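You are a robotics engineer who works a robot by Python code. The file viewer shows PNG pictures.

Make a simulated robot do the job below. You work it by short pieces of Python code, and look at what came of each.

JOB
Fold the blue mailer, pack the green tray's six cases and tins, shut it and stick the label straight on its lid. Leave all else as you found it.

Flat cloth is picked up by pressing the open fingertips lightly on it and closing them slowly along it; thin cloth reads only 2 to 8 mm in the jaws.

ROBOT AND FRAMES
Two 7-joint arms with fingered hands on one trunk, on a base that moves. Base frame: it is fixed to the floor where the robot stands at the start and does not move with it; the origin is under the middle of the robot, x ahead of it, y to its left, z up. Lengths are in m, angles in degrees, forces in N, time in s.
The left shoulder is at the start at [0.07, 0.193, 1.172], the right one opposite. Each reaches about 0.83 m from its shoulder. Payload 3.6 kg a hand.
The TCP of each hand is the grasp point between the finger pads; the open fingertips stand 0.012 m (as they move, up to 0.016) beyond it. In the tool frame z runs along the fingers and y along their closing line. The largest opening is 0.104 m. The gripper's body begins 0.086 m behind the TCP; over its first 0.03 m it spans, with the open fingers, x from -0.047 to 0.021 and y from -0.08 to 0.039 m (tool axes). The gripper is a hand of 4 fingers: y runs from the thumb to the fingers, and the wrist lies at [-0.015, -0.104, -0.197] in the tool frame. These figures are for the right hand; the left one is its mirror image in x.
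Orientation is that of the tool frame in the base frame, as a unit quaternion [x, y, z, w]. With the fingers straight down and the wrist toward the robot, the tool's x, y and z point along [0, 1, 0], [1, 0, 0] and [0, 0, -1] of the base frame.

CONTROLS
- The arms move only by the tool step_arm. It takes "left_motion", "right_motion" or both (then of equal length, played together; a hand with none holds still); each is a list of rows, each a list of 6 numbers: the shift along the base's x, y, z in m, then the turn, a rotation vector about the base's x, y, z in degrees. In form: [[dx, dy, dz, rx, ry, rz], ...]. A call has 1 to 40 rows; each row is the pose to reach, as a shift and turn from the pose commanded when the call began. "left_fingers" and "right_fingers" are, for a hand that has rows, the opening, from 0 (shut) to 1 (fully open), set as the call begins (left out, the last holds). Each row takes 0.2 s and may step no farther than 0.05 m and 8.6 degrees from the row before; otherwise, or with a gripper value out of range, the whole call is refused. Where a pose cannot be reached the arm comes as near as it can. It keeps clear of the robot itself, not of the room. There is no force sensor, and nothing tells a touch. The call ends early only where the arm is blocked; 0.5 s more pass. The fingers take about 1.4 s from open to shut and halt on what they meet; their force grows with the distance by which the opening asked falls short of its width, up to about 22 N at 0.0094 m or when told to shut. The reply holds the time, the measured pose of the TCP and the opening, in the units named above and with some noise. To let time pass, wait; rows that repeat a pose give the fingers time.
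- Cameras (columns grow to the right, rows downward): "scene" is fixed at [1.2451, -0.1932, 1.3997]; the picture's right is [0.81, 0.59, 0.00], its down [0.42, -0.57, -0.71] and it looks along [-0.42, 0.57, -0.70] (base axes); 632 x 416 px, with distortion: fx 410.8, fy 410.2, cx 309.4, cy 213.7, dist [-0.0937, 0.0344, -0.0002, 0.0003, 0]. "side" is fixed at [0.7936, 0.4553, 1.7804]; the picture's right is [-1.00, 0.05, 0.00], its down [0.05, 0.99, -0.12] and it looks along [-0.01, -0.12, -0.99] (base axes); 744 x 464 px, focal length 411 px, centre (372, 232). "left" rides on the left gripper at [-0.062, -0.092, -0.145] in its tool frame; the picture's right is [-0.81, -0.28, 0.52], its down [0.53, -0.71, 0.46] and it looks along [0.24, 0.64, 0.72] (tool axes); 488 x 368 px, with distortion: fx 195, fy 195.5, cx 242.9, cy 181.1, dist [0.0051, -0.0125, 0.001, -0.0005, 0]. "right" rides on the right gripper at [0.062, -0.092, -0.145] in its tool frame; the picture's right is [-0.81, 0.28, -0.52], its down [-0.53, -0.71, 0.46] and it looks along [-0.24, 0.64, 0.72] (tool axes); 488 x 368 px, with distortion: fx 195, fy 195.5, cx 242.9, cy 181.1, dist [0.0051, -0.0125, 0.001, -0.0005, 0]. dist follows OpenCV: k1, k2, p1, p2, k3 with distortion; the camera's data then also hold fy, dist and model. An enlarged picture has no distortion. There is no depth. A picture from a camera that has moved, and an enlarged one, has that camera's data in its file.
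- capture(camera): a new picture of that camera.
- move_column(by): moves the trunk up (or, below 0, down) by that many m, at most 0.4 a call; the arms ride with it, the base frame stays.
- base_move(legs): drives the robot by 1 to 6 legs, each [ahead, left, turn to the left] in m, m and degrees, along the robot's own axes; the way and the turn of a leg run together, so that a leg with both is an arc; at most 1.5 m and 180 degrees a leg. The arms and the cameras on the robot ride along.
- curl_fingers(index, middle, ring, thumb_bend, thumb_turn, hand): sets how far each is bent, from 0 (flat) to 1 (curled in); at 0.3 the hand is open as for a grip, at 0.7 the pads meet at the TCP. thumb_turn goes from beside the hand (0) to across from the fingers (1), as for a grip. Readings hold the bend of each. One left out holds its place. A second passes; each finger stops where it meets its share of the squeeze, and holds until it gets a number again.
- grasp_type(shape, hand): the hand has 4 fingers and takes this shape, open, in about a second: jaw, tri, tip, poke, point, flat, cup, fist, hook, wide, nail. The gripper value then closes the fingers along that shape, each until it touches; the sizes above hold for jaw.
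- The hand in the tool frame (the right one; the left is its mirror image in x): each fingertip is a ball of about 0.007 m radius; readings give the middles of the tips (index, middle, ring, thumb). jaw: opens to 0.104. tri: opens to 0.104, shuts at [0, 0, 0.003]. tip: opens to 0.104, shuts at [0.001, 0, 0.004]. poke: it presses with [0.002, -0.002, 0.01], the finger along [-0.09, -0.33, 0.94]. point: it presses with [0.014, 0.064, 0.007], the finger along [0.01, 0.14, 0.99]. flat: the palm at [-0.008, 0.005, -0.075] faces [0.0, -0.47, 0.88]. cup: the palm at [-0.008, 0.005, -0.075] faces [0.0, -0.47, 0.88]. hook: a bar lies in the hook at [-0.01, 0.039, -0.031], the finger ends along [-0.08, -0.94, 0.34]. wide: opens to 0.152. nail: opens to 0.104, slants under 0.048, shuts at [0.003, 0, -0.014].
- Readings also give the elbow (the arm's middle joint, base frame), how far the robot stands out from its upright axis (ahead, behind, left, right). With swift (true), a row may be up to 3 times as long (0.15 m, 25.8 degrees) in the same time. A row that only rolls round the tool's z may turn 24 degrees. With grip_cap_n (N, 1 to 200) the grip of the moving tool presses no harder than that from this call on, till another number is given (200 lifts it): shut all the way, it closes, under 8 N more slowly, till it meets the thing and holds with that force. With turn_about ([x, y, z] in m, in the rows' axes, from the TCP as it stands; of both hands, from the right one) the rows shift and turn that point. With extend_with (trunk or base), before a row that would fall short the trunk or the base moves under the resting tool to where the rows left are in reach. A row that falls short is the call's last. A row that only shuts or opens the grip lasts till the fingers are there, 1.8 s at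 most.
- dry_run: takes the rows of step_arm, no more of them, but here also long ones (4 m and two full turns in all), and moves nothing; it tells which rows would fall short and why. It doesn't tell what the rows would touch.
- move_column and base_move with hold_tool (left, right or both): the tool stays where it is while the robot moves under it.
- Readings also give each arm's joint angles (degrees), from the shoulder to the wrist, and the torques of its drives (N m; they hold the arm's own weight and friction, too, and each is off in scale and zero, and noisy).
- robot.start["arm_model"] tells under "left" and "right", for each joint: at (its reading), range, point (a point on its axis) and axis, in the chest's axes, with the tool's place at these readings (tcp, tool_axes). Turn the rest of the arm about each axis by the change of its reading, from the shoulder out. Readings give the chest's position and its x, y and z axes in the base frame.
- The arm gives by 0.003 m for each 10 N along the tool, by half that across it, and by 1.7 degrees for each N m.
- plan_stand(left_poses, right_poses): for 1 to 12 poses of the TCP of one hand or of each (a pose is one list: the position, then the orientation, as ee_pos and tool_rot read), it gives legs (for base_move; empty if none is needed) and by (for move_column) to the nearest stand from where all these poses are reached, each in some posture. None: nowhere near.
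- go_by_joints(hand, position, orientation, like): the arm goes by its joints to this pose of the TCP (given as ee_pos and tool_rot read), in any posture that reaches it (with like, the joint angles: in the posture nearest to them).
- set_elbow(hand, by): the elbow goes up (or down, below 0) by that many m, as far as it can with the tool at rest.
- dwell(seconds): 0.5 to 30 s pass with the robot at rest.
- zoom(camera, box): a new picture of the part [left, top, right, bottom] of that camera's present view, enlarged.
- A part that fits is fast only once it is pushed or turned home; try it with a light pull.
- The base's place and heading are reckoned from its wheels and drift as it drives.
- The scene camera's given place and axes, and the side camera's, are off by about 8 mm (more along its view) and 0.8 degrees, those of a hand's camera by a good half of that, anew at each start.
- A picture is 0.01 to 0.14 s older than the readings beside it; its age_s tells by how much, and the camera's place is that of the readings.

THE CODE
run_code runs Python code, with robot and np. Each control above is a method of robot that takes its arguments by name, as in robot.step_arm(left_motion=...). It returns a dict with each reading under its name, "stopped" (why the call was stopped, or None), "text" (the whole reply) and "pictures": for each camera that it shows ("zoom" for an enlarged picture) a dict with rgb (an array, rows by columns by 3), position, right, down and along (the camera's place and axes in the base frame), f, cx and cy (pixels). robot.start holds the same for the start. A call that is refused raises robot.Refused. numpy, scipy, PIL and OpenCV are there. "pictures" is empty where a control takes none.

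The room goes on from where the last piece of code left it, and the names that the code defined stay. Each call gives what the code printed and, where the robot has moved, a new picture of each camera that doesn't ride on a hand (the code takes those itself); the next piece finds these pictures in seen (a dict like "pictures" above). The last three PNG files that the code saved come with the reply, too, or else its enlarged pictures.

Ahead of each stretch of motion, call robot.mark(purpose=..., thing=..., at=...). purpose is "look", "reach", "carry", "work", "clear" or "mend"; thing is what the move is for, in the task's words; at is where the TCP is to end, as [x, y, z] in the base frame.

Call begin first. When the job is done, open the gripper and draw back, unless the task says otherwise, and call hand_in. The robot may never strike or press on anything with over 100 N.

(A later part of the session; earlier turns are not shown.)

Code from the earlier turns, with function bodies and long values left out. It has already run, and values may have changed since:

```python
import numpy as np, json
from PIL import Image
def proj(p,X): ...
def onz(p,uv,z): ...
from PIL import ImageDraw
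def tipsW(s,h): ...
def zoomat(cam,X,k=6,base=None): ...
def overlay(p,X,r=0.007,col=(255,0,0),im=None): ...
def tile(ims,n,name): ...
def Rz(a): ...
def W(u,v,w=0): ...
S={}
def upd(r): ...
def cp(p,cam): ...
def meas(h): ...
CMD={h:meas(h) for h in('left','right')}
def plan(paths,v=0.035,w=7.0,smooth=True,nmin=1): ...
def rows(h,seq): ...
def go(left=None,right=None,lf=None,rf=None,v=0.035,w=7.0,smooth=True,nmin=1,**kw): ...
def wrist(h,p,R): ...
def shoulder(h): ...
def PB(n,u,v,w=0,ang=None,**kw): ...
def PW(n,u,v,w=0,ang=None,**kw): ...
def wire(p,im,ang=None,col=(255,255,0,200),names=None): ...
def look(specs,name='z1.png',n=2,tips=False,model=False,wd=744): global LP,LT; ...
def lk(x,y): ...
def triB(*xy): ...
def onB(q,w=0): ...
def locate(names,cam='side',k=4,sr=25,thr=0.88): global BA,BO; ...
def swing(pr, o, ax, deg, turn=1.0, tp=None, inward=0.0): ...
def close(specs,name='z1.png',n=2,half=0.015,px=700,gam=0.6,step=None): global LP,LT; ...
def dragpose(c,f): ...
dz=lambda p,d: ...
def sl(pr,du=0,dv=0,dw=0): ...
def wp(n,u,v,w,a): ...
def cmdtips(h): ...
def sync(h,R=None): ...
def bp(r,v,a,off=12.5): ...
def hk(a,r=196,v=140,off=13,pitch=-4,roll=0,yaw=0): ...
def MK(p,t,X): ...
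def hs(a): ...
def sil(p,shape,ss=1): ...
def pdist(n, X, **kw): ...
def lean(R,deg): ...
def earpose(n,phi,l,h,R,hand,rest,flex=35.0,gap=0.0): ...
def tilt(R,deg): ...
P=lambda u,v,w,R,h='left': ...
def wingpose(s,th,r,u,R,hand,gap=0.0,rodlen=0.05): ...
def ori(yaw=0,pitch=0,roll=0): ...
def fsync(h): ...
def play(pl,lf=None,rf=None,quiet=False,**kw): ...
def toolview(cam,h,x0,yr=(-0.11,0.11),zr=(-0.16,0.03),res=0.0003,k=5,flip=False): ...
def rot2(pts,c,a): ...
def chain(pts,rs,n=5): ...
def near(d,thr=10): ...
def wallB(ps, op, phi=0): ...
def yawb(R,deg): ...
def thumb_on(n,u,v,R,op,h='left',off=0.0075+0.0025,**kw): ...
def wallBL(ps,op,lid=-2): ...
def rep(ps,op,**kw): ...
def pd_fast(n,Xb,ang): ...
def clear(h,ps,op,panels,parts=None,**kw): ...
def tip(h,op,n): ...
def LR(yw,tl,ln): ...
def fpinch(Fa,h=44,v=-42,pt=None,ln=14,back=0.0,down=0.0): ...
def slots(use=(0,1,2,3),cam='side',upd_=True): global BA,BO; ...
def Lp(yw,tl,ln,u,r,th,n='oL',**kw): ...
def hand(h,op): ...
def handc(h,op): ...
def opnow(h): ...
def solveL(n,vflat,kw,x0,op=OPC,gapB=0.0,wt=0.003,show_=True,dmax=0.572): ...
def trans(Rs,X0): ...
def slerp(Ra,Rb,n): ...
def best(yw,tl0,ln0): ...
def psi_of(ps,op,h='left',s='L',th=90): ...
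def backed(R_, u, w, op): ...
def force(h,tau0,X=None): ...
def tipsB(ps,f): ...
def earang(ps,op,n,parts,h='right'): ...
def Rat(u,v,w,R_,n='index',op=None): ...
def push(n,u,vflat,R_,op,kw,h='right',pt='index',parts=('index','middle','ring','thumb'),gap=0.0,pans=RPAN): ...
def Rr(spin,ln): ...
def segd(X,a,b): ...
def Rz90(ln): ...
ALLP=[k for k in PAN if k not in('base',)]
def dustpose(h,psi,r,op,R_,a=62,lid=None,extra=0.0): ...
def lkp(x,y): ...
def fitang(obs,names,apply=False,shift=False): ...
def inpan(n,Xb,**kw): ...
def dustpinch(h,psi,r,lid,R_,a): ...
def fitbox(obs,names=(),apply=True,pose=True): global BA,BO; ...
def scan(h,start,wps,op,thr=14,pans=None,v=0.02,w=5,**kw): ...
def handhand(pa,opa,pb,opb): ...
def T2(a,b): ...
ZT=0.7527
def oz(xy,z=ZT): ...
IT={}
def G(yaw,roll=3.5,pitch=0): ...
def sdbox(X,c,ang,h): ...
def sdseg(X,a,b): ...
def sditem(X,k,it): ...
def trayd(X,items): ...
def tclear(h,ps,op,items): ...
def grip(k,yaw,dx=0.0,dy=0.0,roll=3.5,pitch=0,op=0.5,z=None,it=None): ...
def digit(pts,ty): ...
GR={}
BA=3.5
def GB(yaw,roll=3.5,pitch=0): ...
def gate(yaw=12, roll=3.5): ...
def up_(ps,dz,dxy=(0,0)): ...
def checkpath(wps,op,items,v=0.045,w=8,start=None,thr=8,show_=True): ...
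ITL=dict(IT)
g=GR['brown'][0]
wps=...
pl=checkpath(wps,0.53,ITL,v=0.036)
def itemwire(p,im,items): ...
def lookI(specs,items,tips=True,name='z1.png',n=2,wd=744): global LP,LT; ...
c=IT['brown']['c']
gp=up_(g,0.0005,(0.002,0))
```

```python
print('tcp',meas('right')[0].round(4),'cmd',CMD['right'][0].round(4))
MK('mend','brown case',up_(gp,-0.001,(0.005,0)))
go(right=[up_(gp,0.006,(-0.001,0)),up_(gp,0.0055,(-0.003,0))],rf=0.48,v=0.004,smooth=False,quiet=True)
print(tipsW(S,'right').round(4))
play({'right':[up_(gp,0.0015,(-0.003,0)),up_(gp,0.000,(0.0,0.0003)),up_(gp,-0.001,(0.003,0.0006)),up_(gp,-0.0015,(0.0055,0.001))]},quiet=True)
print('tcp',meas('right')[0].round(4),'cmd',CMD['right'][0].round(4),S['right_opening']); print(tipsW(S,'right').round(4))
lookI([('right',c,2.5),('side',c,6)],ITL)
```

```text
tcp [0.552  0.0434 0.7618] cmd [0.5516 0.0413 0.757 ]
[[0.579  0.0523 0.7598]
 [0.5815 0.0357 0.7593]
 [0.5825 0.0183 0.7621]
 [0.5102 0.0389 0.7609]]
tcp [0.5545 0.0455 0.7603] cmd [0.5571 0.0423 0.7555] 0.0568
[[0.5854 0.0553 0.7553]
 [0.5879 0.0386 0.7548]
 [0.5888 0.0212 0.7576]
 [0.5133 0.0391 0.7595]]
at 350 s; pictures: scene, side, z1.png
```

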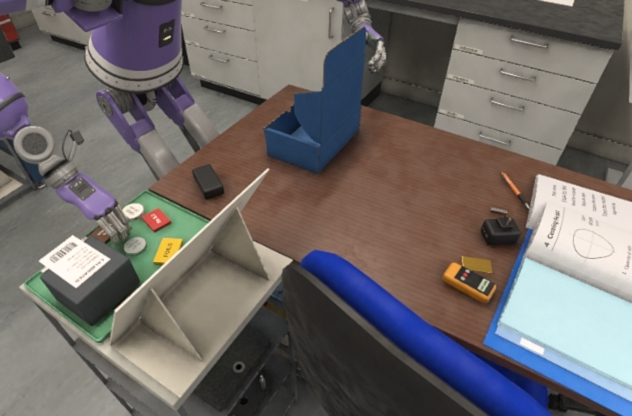

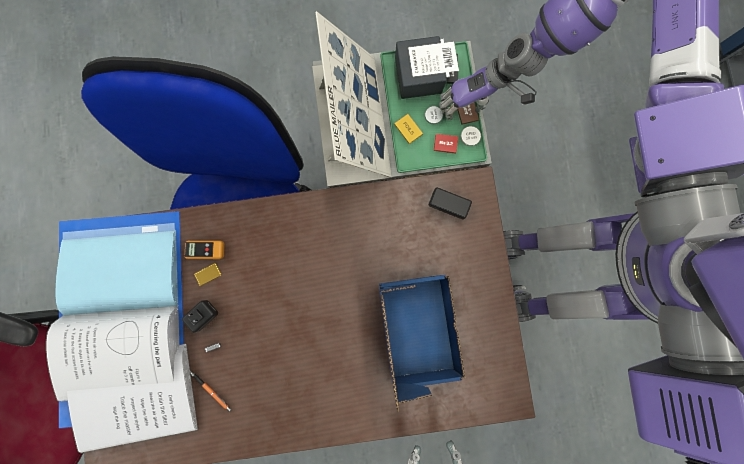

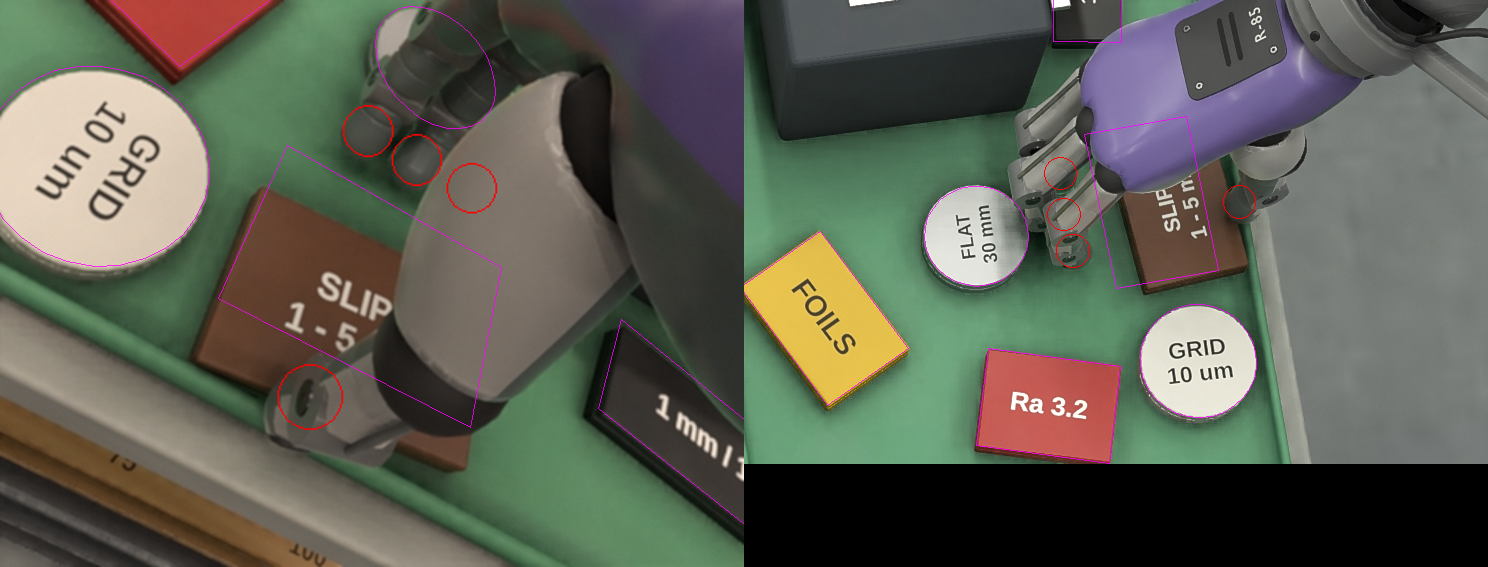

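```python
def refit_rect(k,pa,pb,z=ZT,sign=1):
    # two corners of one short end, seen in the last look
    a=onz(*lk(*pa),z); b=onz(*lk(*pb),z); e=(b-a)/np.linalg.norm(b-a); n=np.array([-e[1],e[0],0])*sign
    it=IT[k]; cc=(a+b)/2+n*it['l']/2; print(k,'end width %.1f'%(np.linalg.norm(b-a)*1000),'centre',cc.round(4),'ang %.1f'%((np.degrees(np.arctan2(e[1],e[0]))+90)%180-90))
    it.update(c=cc,ang=(np.degrees(np.arctan2(e[1],e[0]))+90)%180-90)
refit_rect('brown',(1146,288),(1246,267))
cb=IT['brown']['c']; yb=IT['brown']['ang']
top=(np.array([cb[0],cb[1],0.7625])+Rz(yb)@np.array([0,0.006,0]),G(yb))
MK('mend','brown case: slide it clear of the rim',up_(top,0,(0.018,-0.002)))
play({'right':[(np.array([0.5545,0.0435,0.767]),G(7)),(np.array([0.5535,0.0435,0.770]),G(7))]},quiet=True)
go(right=[up_(top,0.007)],rf=0.2,v=0.006,quiet=True)
go(right=[top],v=0.006,quiet=True); print(tipsW(S,'right').round(4))
go(right=[up_(top,0,(0.018,-0.002))],v=0.007,quiet=True); print(tipsW(S,'right').round(4))
lookI([('right',c,2.5),('side',c,6)],IT)
```

```text
brown end width 44.2 centre [0.5384 0.0342 0.7527] ang 9.1
[[0.5532 0.0501 0.7618]
 [0.5546 0.0323 0.7627]
 [0.56   0.016  0.7641]
 [0.5188 0.0378 0.7629]]
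[[0.5698 0.0488 0.7621]
 [0.5712 0.031  0.763 ]
 [0.5766 0.0147 0.7644]
 [0.5354 0.0365 0.7632]]
at 354 s; pictures: scene, side, z1.png
```

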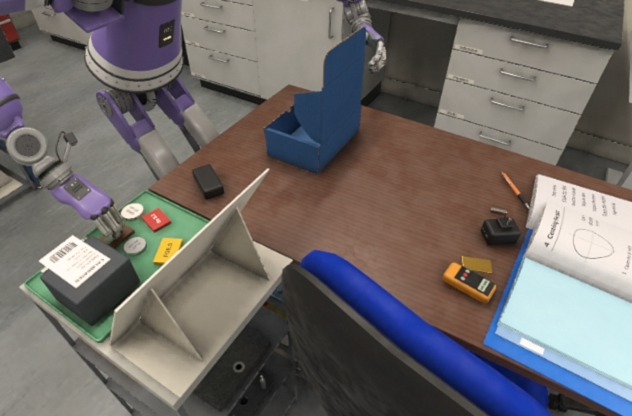

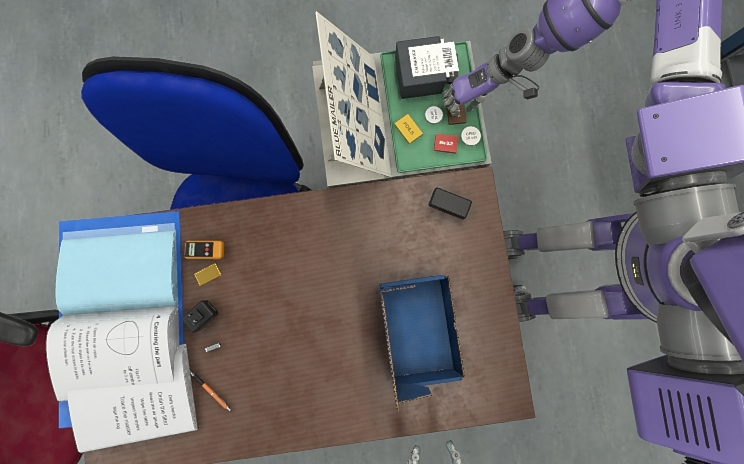

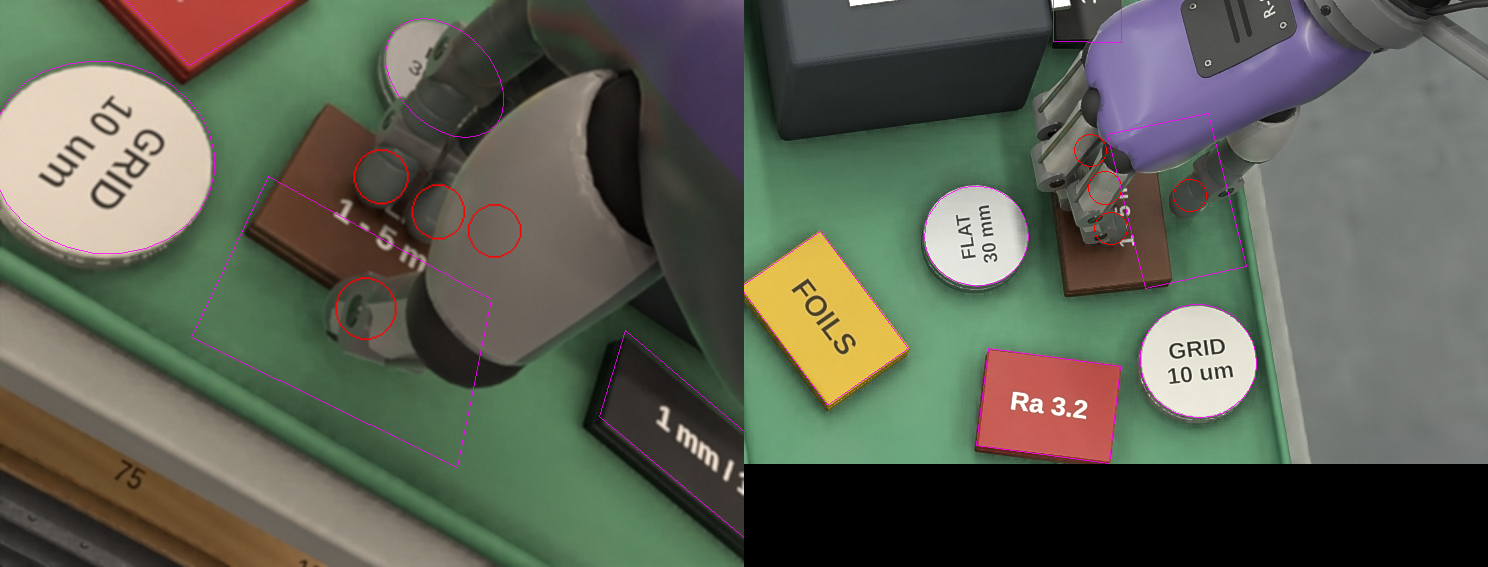

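```python
p1=up_(top,0.0005,(0.006,-0.002))
play({'right':[up_(top,0.0005,(0.012,-0.002)),p1,p1,up_(p1,0.006),up_(p1,0.012,(0.003,0))]},quiet=True)
go(right=[up_(p1,0.012,(0.015,0))],rf=0.54,v=0.005,quiet=True)
print(tipsW(S,'right').round(4))
lookI([('right',c,2.5),('side',c,6)],IT)
```

```text
[[0.5906 0.0494 0.7716]
 [0.5944 0.0334 0.7702]
 [0.5967 0.0159 0.773 ]
 [0.522  0.0336 0.7713]]
at 356 s; pictures: scene, side, z1.png
```

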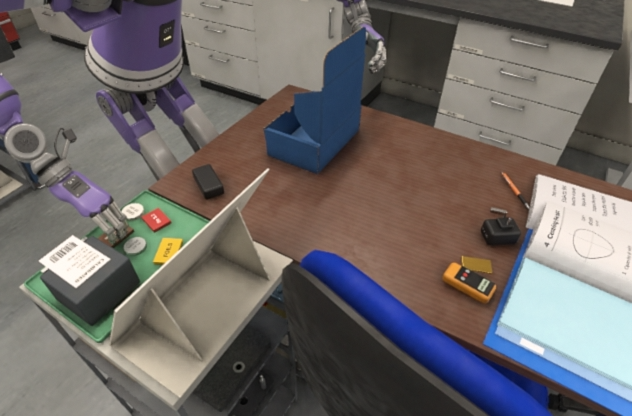

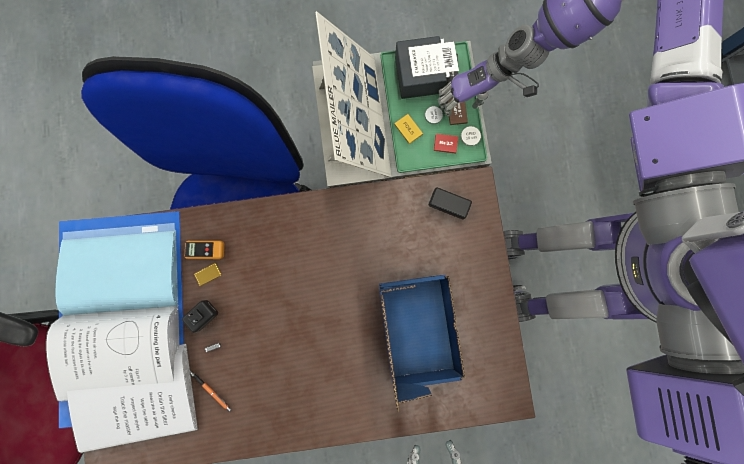

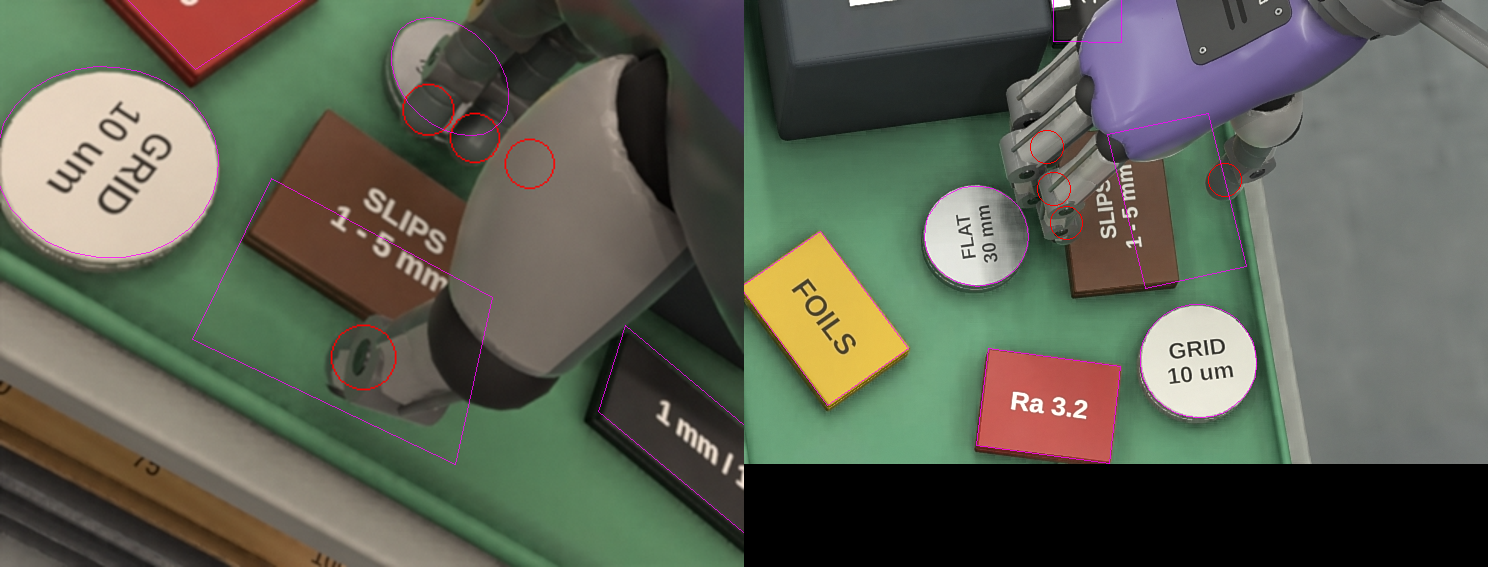

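```python
refit_rect('brown',(1071,290),(1178,281)); ITL=dict(IT); DZ=0.0022
for yaw in (55,65,75,85):
    ps=grip('flat',yaw,0.005,0,3.5,0,0.56); print(yaw,near(tclear('right',ps,0.56,ITL),12))
```

```text
brown end width 46.3 centre [0.565  0.0356 0.7527] ang 1.8
55 {'index/floor': 1.0, 'index/flat': 8.4, 'middle/floor': 0.0, 'middle/yellow': 8.5, 'middle/flat': 7.1, 'ring/floor': 3.0, 'ring/yellow': 4.2, 'thumb/floor': 1.0, 'thumb/brown': 5.1, 'thumb/flat': 7.0}
65 {'index/floor': 1.0, 'index/red': 7.4, 'index/flat': 8.4, 'middle/floor': 0.0, 'middle/yellow': 10.6, 'middle/flat': 7.1, 'ring/floor': 3.0, 'ring/yellow': 3.8, 'thumb/floor': 1.0, 'thumb/brown': 10.0, 'thumb/flat': 7.0}
75 {'index/floor': 1.0, 'index/red': 4.7, 'index/flat': 8.4, 'middle/floor': 0.0, 'middle/flat': 7.1, 'ring/floor': 3.0, 'ring/yellow': 4.5, 'thumb/floor': 1.0, 'thumb/flat': 7.0}
85 {'index/floor': 1.0, 'index/red': 6.1, 'index/flat': 8.4, 'middle/floor': 0.0, 'middle/red': 10.2, 'middle/flat': 7.1, 'ring/floor': 3.0, 'ring/yellow': 6.5, 'thumb/floor': 1.0, 'thumb/flat': 7.0}
at 356 s; pictures: none, as the robot has not moved
```

```python
def pick(k,g,opc,via=(),op=None,v=0.03,thing=None):
    MK('reach',thing or k,g)
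    go(right=list(via)+[up_(g,0.018),up_(g,0.004),g],rf=op,v=v,w=8,quiet=True)
    t0=tipsW(S,'right'); e=meas('right')[0]-g[0]
    print('down: err',(e*1000).round(1),'tips z',t0[:,2].round(4))
    return e
def shut(opc):
    play({'right':[CMD['right']]},rf=opc,quiet=True); p,R_=meas('right')
    print('opening',S['right_opening'],'tips z',tipsW(S,'right')[:,2].round(4),'tool',((tipsW(S,'right')-p)@R_*1000).round(1).tolist())
g=up_(grip('flat',62,0.005,0,3.5,0,0.56),DZ)
e=pick('flat',g,0.36,via=[(np.array([0.595,0.044,0.780]),G(40))],op=0.56,v=0.02,thing='grey FLAT tin')
if e[2]<0.0035: shut(0.36)
c=IT['flat']['c']; lookI([('right',c,2.5),('side',c,6)],IT)
```

```text
down: err [-1.3 -0.6  0.8] tips z [0.7561 0.7552 0.7581 0.7562]
opening 0.0355 tips z [0.7597 0.758  0.7599 0.7593] tool [[6.2, 20.3, 2.3], [-10.3, 25.1, 3.0], [-27.3, 22.5, 0.1], [0.8, -19.8, 2.4]]
at 360 s; pictures: scene, side, z1.png
```

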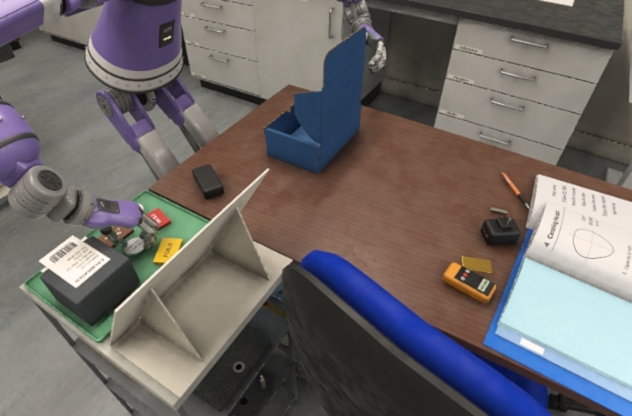

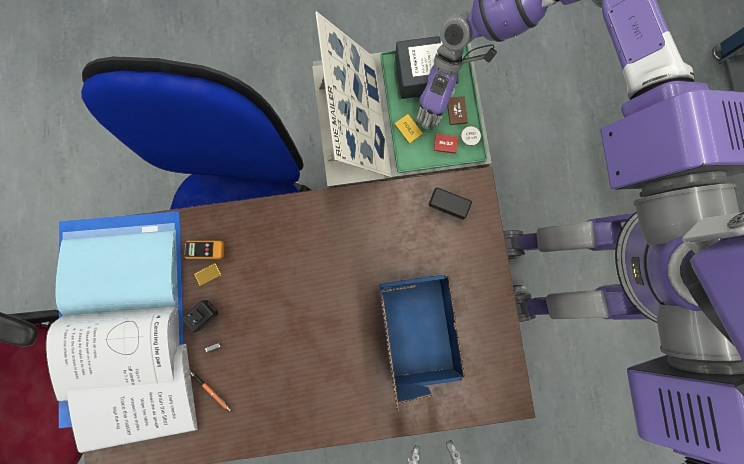

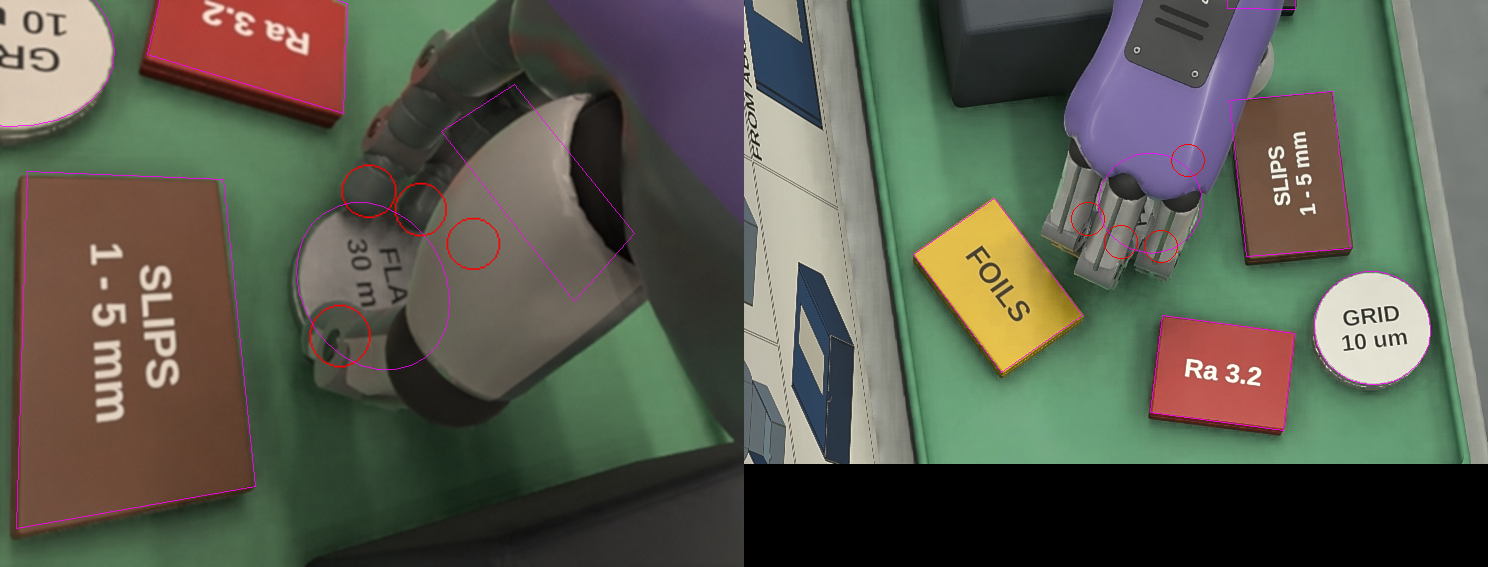

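```python
DZ=-0.0015
g=up_(grip('flat',62,0.005,0,3.5,0,0.56),DZ)
MK('mend','grey FLAT tin',g)
play({'right':[up_(g,0.010)]},quiet=True)
play({'right':[up_(g,0.010)]},rf=0.57,quiet=True)
tau_=list(S['right_joint torques'])
play({'right':[up_(g,0.004),g,g]},quiet=True)
print('err',((meas('right')[0]-g[0])*1000).round(1),tipsW(S,'right')[:,2].round(4),force('right',tau_))
lookI([('right',c,2.5),('scene',c,6)],IT)
```

```text
err [-1.3  0.1  2.5] [0.7552 0.7546 0.7559 0.7551] [ 0.3 -1.2 -5.2]
at 362 s; pictures: scene, side, z1.png
```

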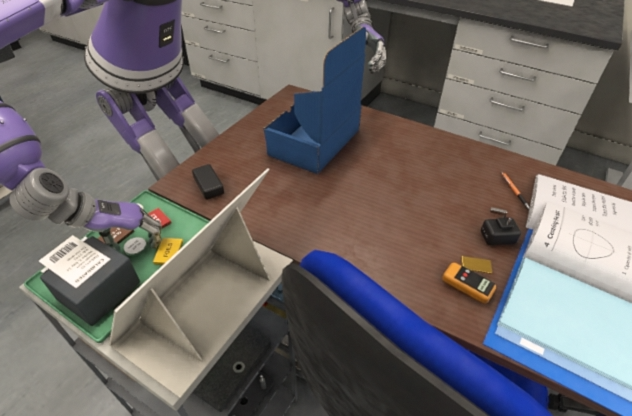

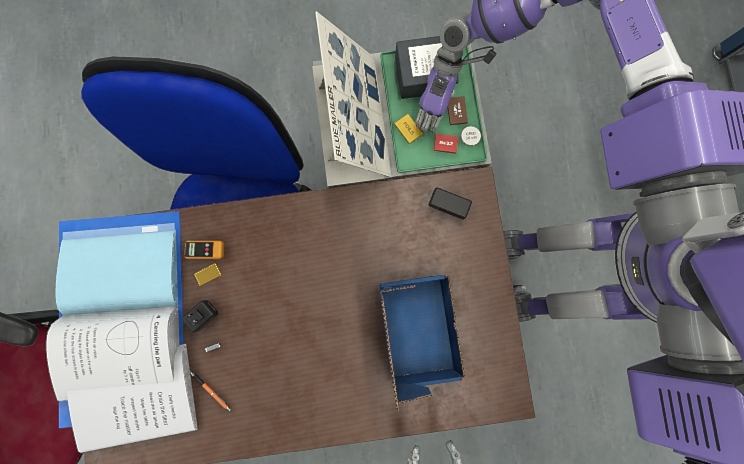

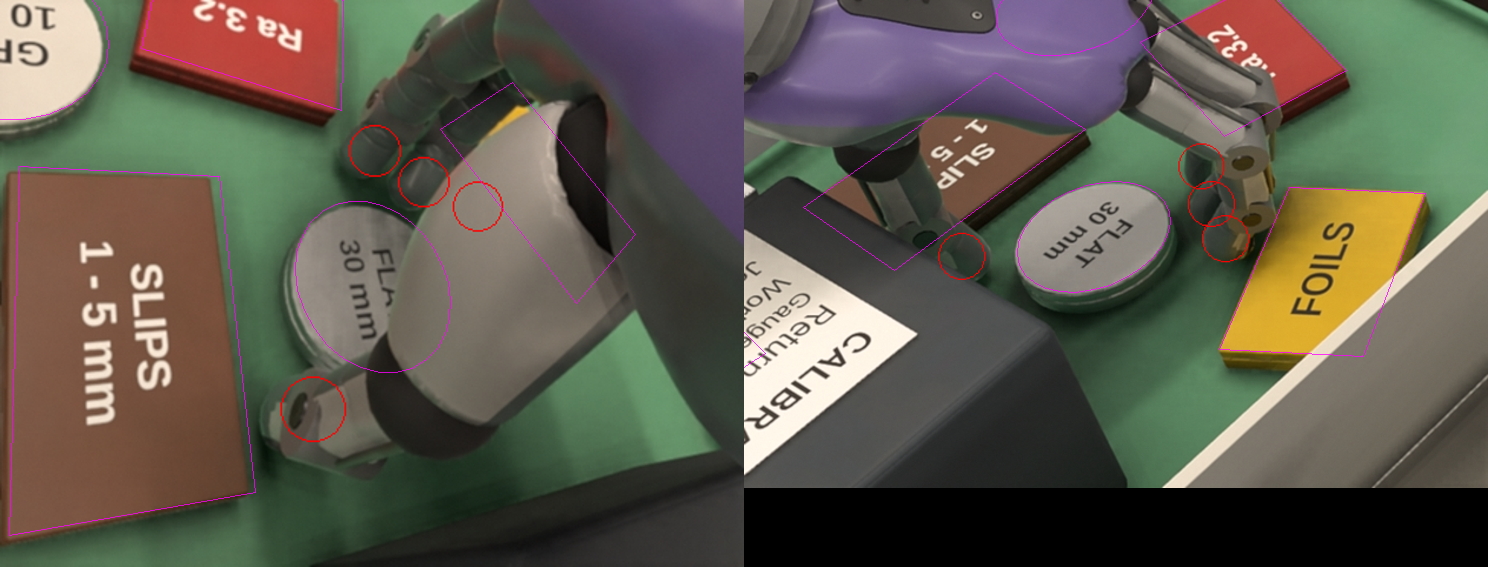

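```python
def shut(opc,cap=5):
    play({'right':[CMD['right']]},rf=opc,quiet=True,grip_cap_n=cap); p,R_=meas('right')
    print('opening',S['right_opening'],'tips z',tipsW(S,'right')[:,2].round(4),'tool',((tipsW(S,'right')-p)@R_*1000).round(1).tolist())
shut(0.33)
lookI([('right',c,2.5),('scene',c,6)],IT)
```

```text
opening 0.0419 tips z [0.7546 0.7545 0.7568 0.7545] tool [[6.8, 26.4, 3.9], [-10.8, 30.4, 3.0], [-27.6, 23.9, -0.3], [-0.2, -25.8, 3.2]]
at 363 s; pictures: scene, side, z1.png
```

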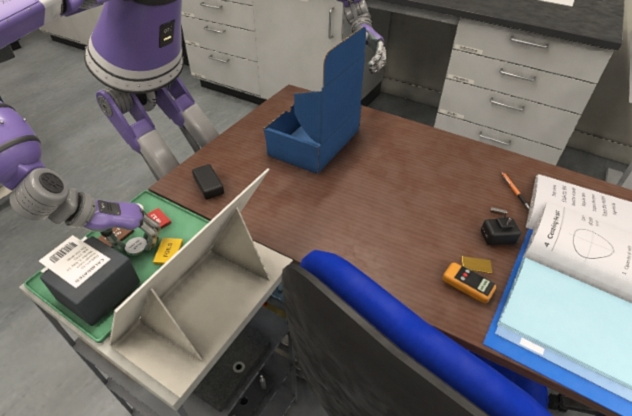

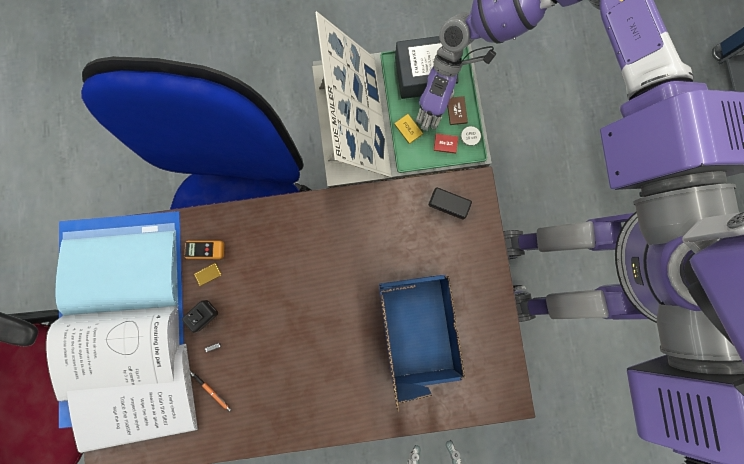

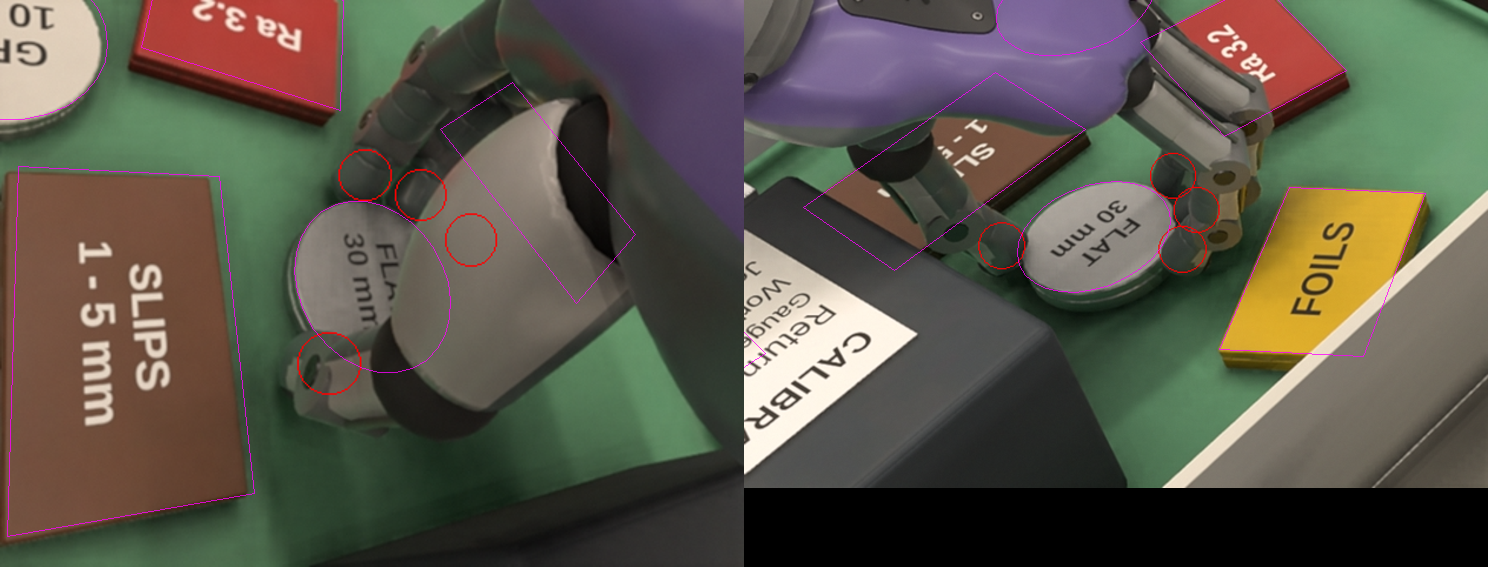

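```python
MK('carry','grey FLAT tin',W(0,-0.04,0.013))
play({'right':[up_(g,0.005),up_(g,0.013),up_(g,0.022)]},quiet=True); print(S['right_opening'])
lookI([('right',c+np.array([0,0,0.02]),2.5),('scene',c,6)],IT)
```

```text
0.0403
at 364 s; pictures: scene, side, z1.png
```

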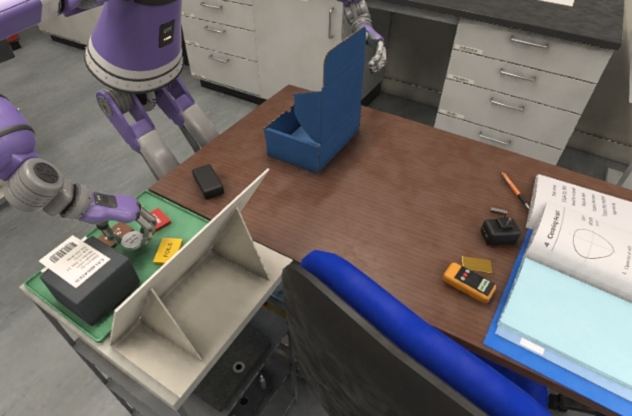

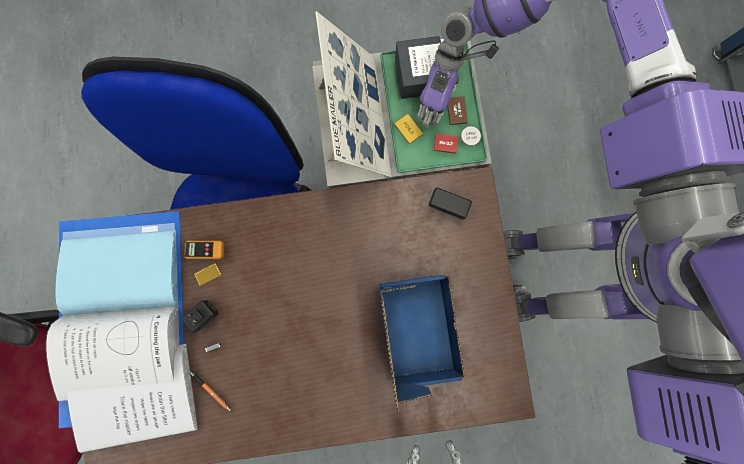

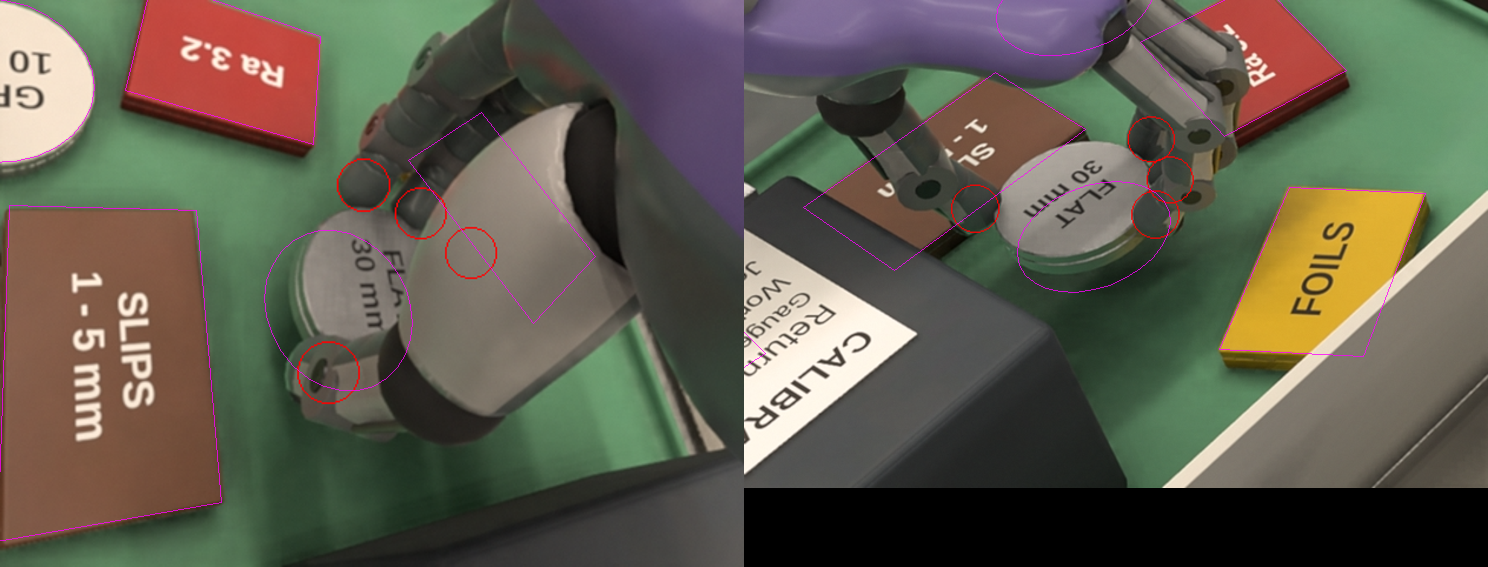

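```python
o=[]
for i in range(2):
    upd(robot.dwell(seconds=0.7)); p,R_=meas('right'); o.append(S['right_opening']); print(S['right_opening'],((tipsW(S,'right')-p)@R_*1000).round(1).tolist())
lookI([('right',c+np.array([0,0,0.02]),2.5),('scene',c,6)],IT)
```

```text
0.0403 [[6.8, 26.4, 3.9], [-12.0, 28.7, 3.9], [-27.8, 22.6, -0.7], [-0.2, -25.8, 3.2]]
0.0403 [[6.8, 26.4, 3.9], [-12.0, 28.7, 3.9], [-27.8, 22.6, -0.7], [-0.2, -25.8, 3.2]]
at 366 s; pictures: scene, side, z1.png
```

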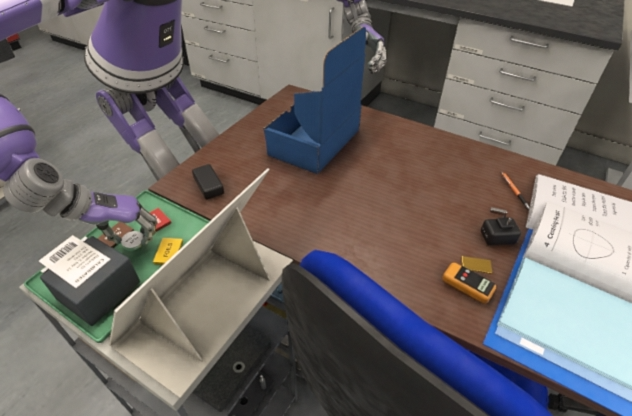

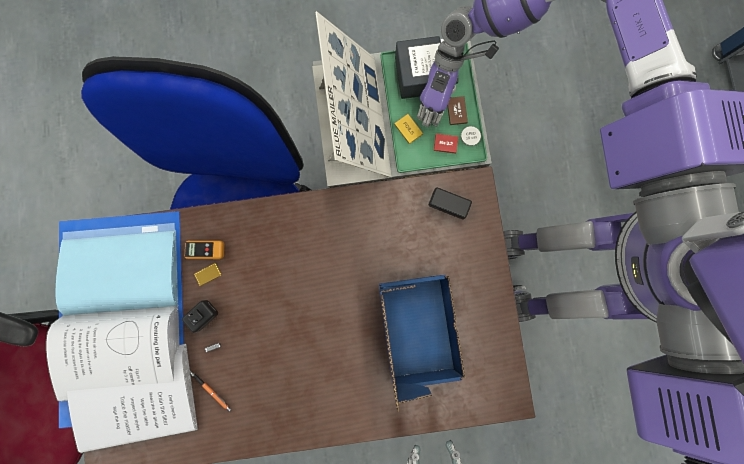

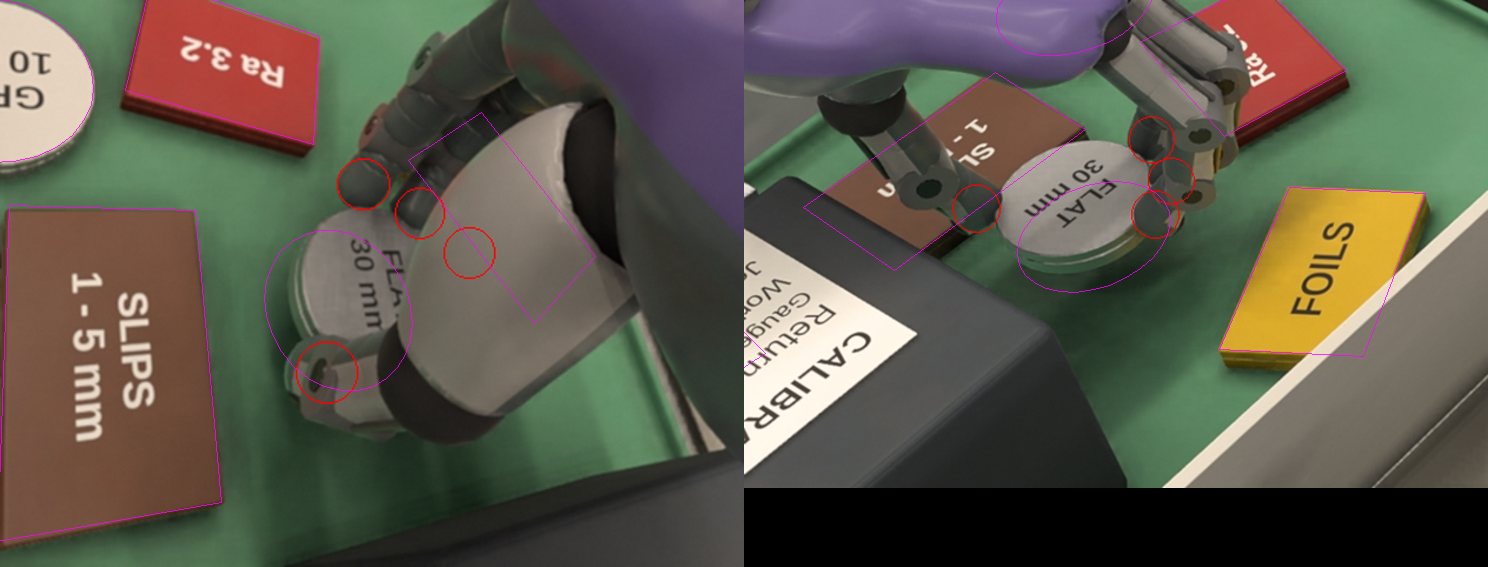

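```python
def route_in(u,v,w,yaw0,yaw=5,roll=3.5):
    gy=min(25,max(yaw0*0.35,10)) if yaw0>-20 else -5
    A=[(np.array([0.655,0.27,0.832]),G(BA+(gy+yaw0)/2 if yaw0<0 else BA+max(gy,yaw0*0.6),roll,-4))]+gate(gy,roll)
    if v>-0.01: A+=[(W(-0.036,v-0.028,0.101),GB(yaw+3,roll,-1)),(W(u-0.008,v-0.004,0.062),GB(yaw,roll))]
    else: A+=[(W(-0.030,v-0.006,0.098),GB(yaw,roll*0.5,-1)),(W(u-0.005,v,0.062),GB(yaw,roll*0.7))]
    return A,(W(u,v,w),GB(yaw,roll))
A,pp=route_in(-0.005,0.027,0.0125,57,yaw=10)
ITL.pop('flat')
wps=[(np.array([0.632,0.10,0.80]),G(56))]+A+[up_(pp,0.016)]
pl=checkpath(wps,0.42,ITL,v=0.033)
pl+= [up_(pp,0.006),pp]
print(robot.dry_run(right_motion=rows('right',pl))['text'][:60])
MK('carry','grey FLAT tin',pp)
play({'right':pl})
lookI([('right',pp[0],2),('left',pp[0],2.5)],{})
```

```text
20 rows, least wrist distance 0.283
right hand would fall short: row 15, 16, 17, 18, 19, 20, 21,
right tcp [ -57.3 -100.4  109.4] err [ -52.3 -127.4   96.9] 7.5 deg open 0.0403 tips [[-35.8, -88.1, 105.5], [-26.7, -103.5, 103.2], [-28.7, -121.4, 107.0], [-82.7, -109.0, 107.5]] 
   q [-66.3, 146.7, 68.2, 131.0, 35.8, -70.3, 94.7] tau [11.72, -0.54, 6.96, 3.41, -0.92, 0.11, 0.05] elbow [-123. -432.  399.]
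NOTE: [('right hand out of reach, approached as far as the arm can', 'row 15 (row 15: joint 1, 2 at its end (1 is at the shoulder); short by 0.031 m and 3.0 degrees)')]
cmd [-57.2 -97.8 107.2] meas [ -57.3 -100.4  109.4] res 0.0013 [0.48 0.97 0.25]
at 371 s; pictures: scene, side, z1.png
```

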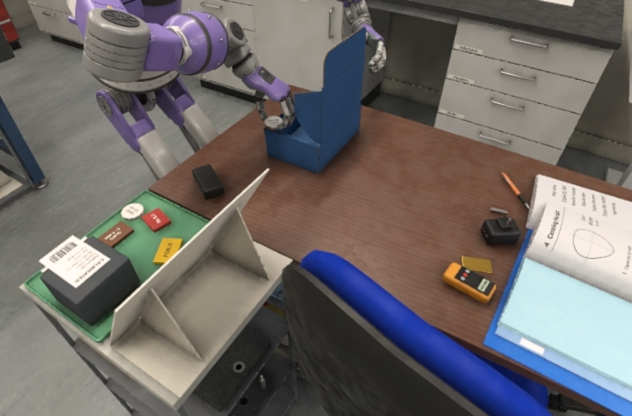

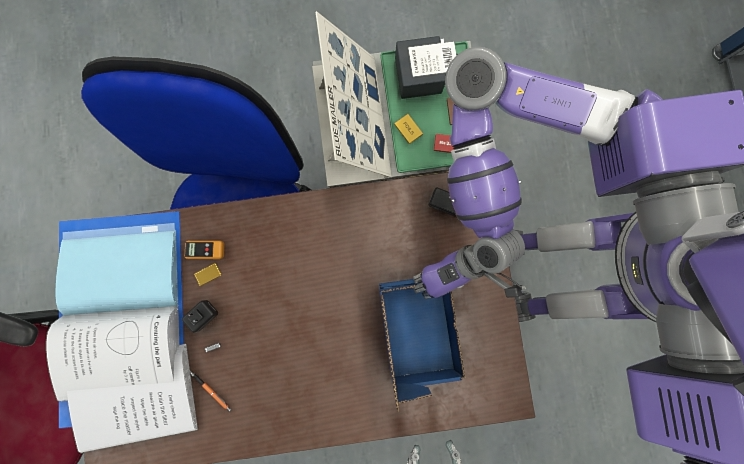

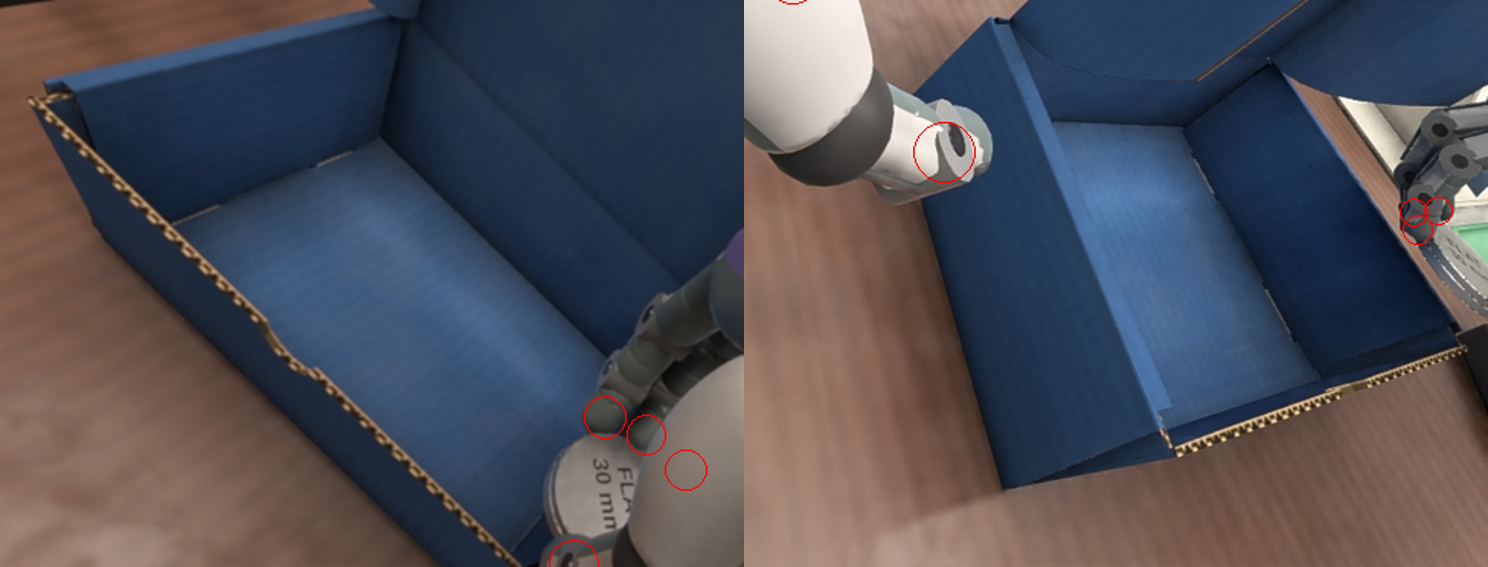

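```python
print(robot.start['arm_model']['right']['range'])
def dry(h,pl):
    t=robot.dry_run(**{h+'_motion':rows(h,pl)})['text']; return t.split('\n')[0][:330]
for u,v,yaw in ((-0.005,0.027,10),(-0.005,-0.04,10),(-0.005,-0.035,30),(-0.02,-0.03,50),(-0.02,0.0,50),(-0.035,-0.035,70),(-0.035,0.0,70),(-0.02,0.02,65),(-0.01,0.025,85),(-0.038,-0.04,88)):
    pp=(W(u,v,0.0125),GB(yaw)); wps=[(W(min(-0.045,u-0.01),min(v,-0.04)-0.02,0.105),GB(max(yaw,35))),(W(u-0.003,v-0.003,0.07),GB(yaw)),up_(pp,0.016),pp]
    pl=plan({'right':wps},0.025,8,True,1)['right']; m=min(min(clear('right',ps,0.45,ALLP).values()) for ps in pl)
    print(u,v,yaw,'clear %.1f'%m,dry('right',pl))
```

```text
[[-66.0, 170.0], [-23.0, 147.0], [-147.0, 147.0], [2.0, 144.0], [-164.0, 164.0], [-115.0, 115.0], [-172.0, 172.0]]
-0.005 0.027 10 clear 4.7 right hand would fall short: row 2, 3, 4, 5, 6, 7, 8, 9 (row 2: joint 1, 2 at its end (1 is at the shoulder); short by 0.02 m and 8.0 degrees; another posture of the arm reaches the last pose; with extend_with the robot looks for a place from which the rows are in reach)
-0.005 -0.04 10 clear 7.3 right hand would fall short: row 1, 2, 3, 4, 5, 6, 7, 8 (row 1: joint 1, 2 at its end (1 is at the shoulder); short by 0.016 m and 6.0 degrees; another posture of the arm reaches the last pose; with extend_with the robot looks for a place from which the rows are in reach)
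-0.005 -0.035 30 clear 7.0 right hand would fall short: row 1, 2, 3, 4, 5, 6, 7 (row 1: joint 1, 2 at its end (1 is at the shoulder); short by 0.011 m and 4.0 degrees; another posture of the arm reaches the last pose; with extend_with the robot looks for a place from which the rows are in reach)
-0.02 -0.03 50 clear 3.0 right hand would fall short: row 5, 6, 7, 8, 9 (row 5: joint 1, 2 at its end (1 is at the shoulder); short by 0.016 m and 2.0 degrees; another posture of the arm reaches the last pose; with extend_with the robot looks for a place from which the rows are in reach)
-0.02 0.0 50 clear 2.6 right hand would fall short: row 5, 6, 7, 8, 9, 10 (row 5: joint 1, 2 at its end (1 is at the shoulder); short by 0.016 m and 2.0 degrees; another posture of the arm reaches the last pose; with extend_with the robot looks for a place from which the rows are in reach)
-0.035 -0.035 70 clear -2.2 right hand would fall short: row 8, 9, 10, 11 (row 8: joint 1, 2 at its end (1 is at the shoulder); short by 0.021 m and 0.0 degrees; another posture of the arm reaches the last pose; with extend_with the robot looks for a place from which the rows are in reach)
-0.035 0.0 70 clear 1.5 right hand would fall short: row 8, 9, 10, 11, 12 (row 8: joint 1, 2 at its end (1 is at the shoulder); short by 0.023 m and 0.0 degrees; another posture of the arm reaches the last pose; with extend_with the robot looks for a place from which the rows are in reach)
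-0.02 0.02 65 clear 0.5 right hand would fall short: row 7, 8, 9, 10, 11, 12 (row 7: joint 1, 2 at its end (1 is at the shoulder); short by 0.018 m and 0.0 degrees; another posture of the arm reaches the last pose; with extend_with the robot looks for a place from which the rows are in reach)
-0.01 0.025 85 clear -23.2 right hand would fall short: row 9, 10, 11, 12, 13, 14, 15 (row 9: joint 1, 2 at its end (1 is at the shoulder); short by 0.008 m and 3.0 degrees; another posture of the arm reaches the last pose; with extend_with the robot looks for a place from which the rows are in reach)
-0.038 -0.04 88 clear -19.7 right hand would fall short: row 10, 11, 12, 13 (row 10: joint 1, 2 at its end (1 is at the shoulder); short by 0.026 m and 1.0 degrees; another posture of the arm reaches the last pose; with extend_with the robot looks for a place from which the rows are in reach)
at 371 s; pictures: scene, side
```

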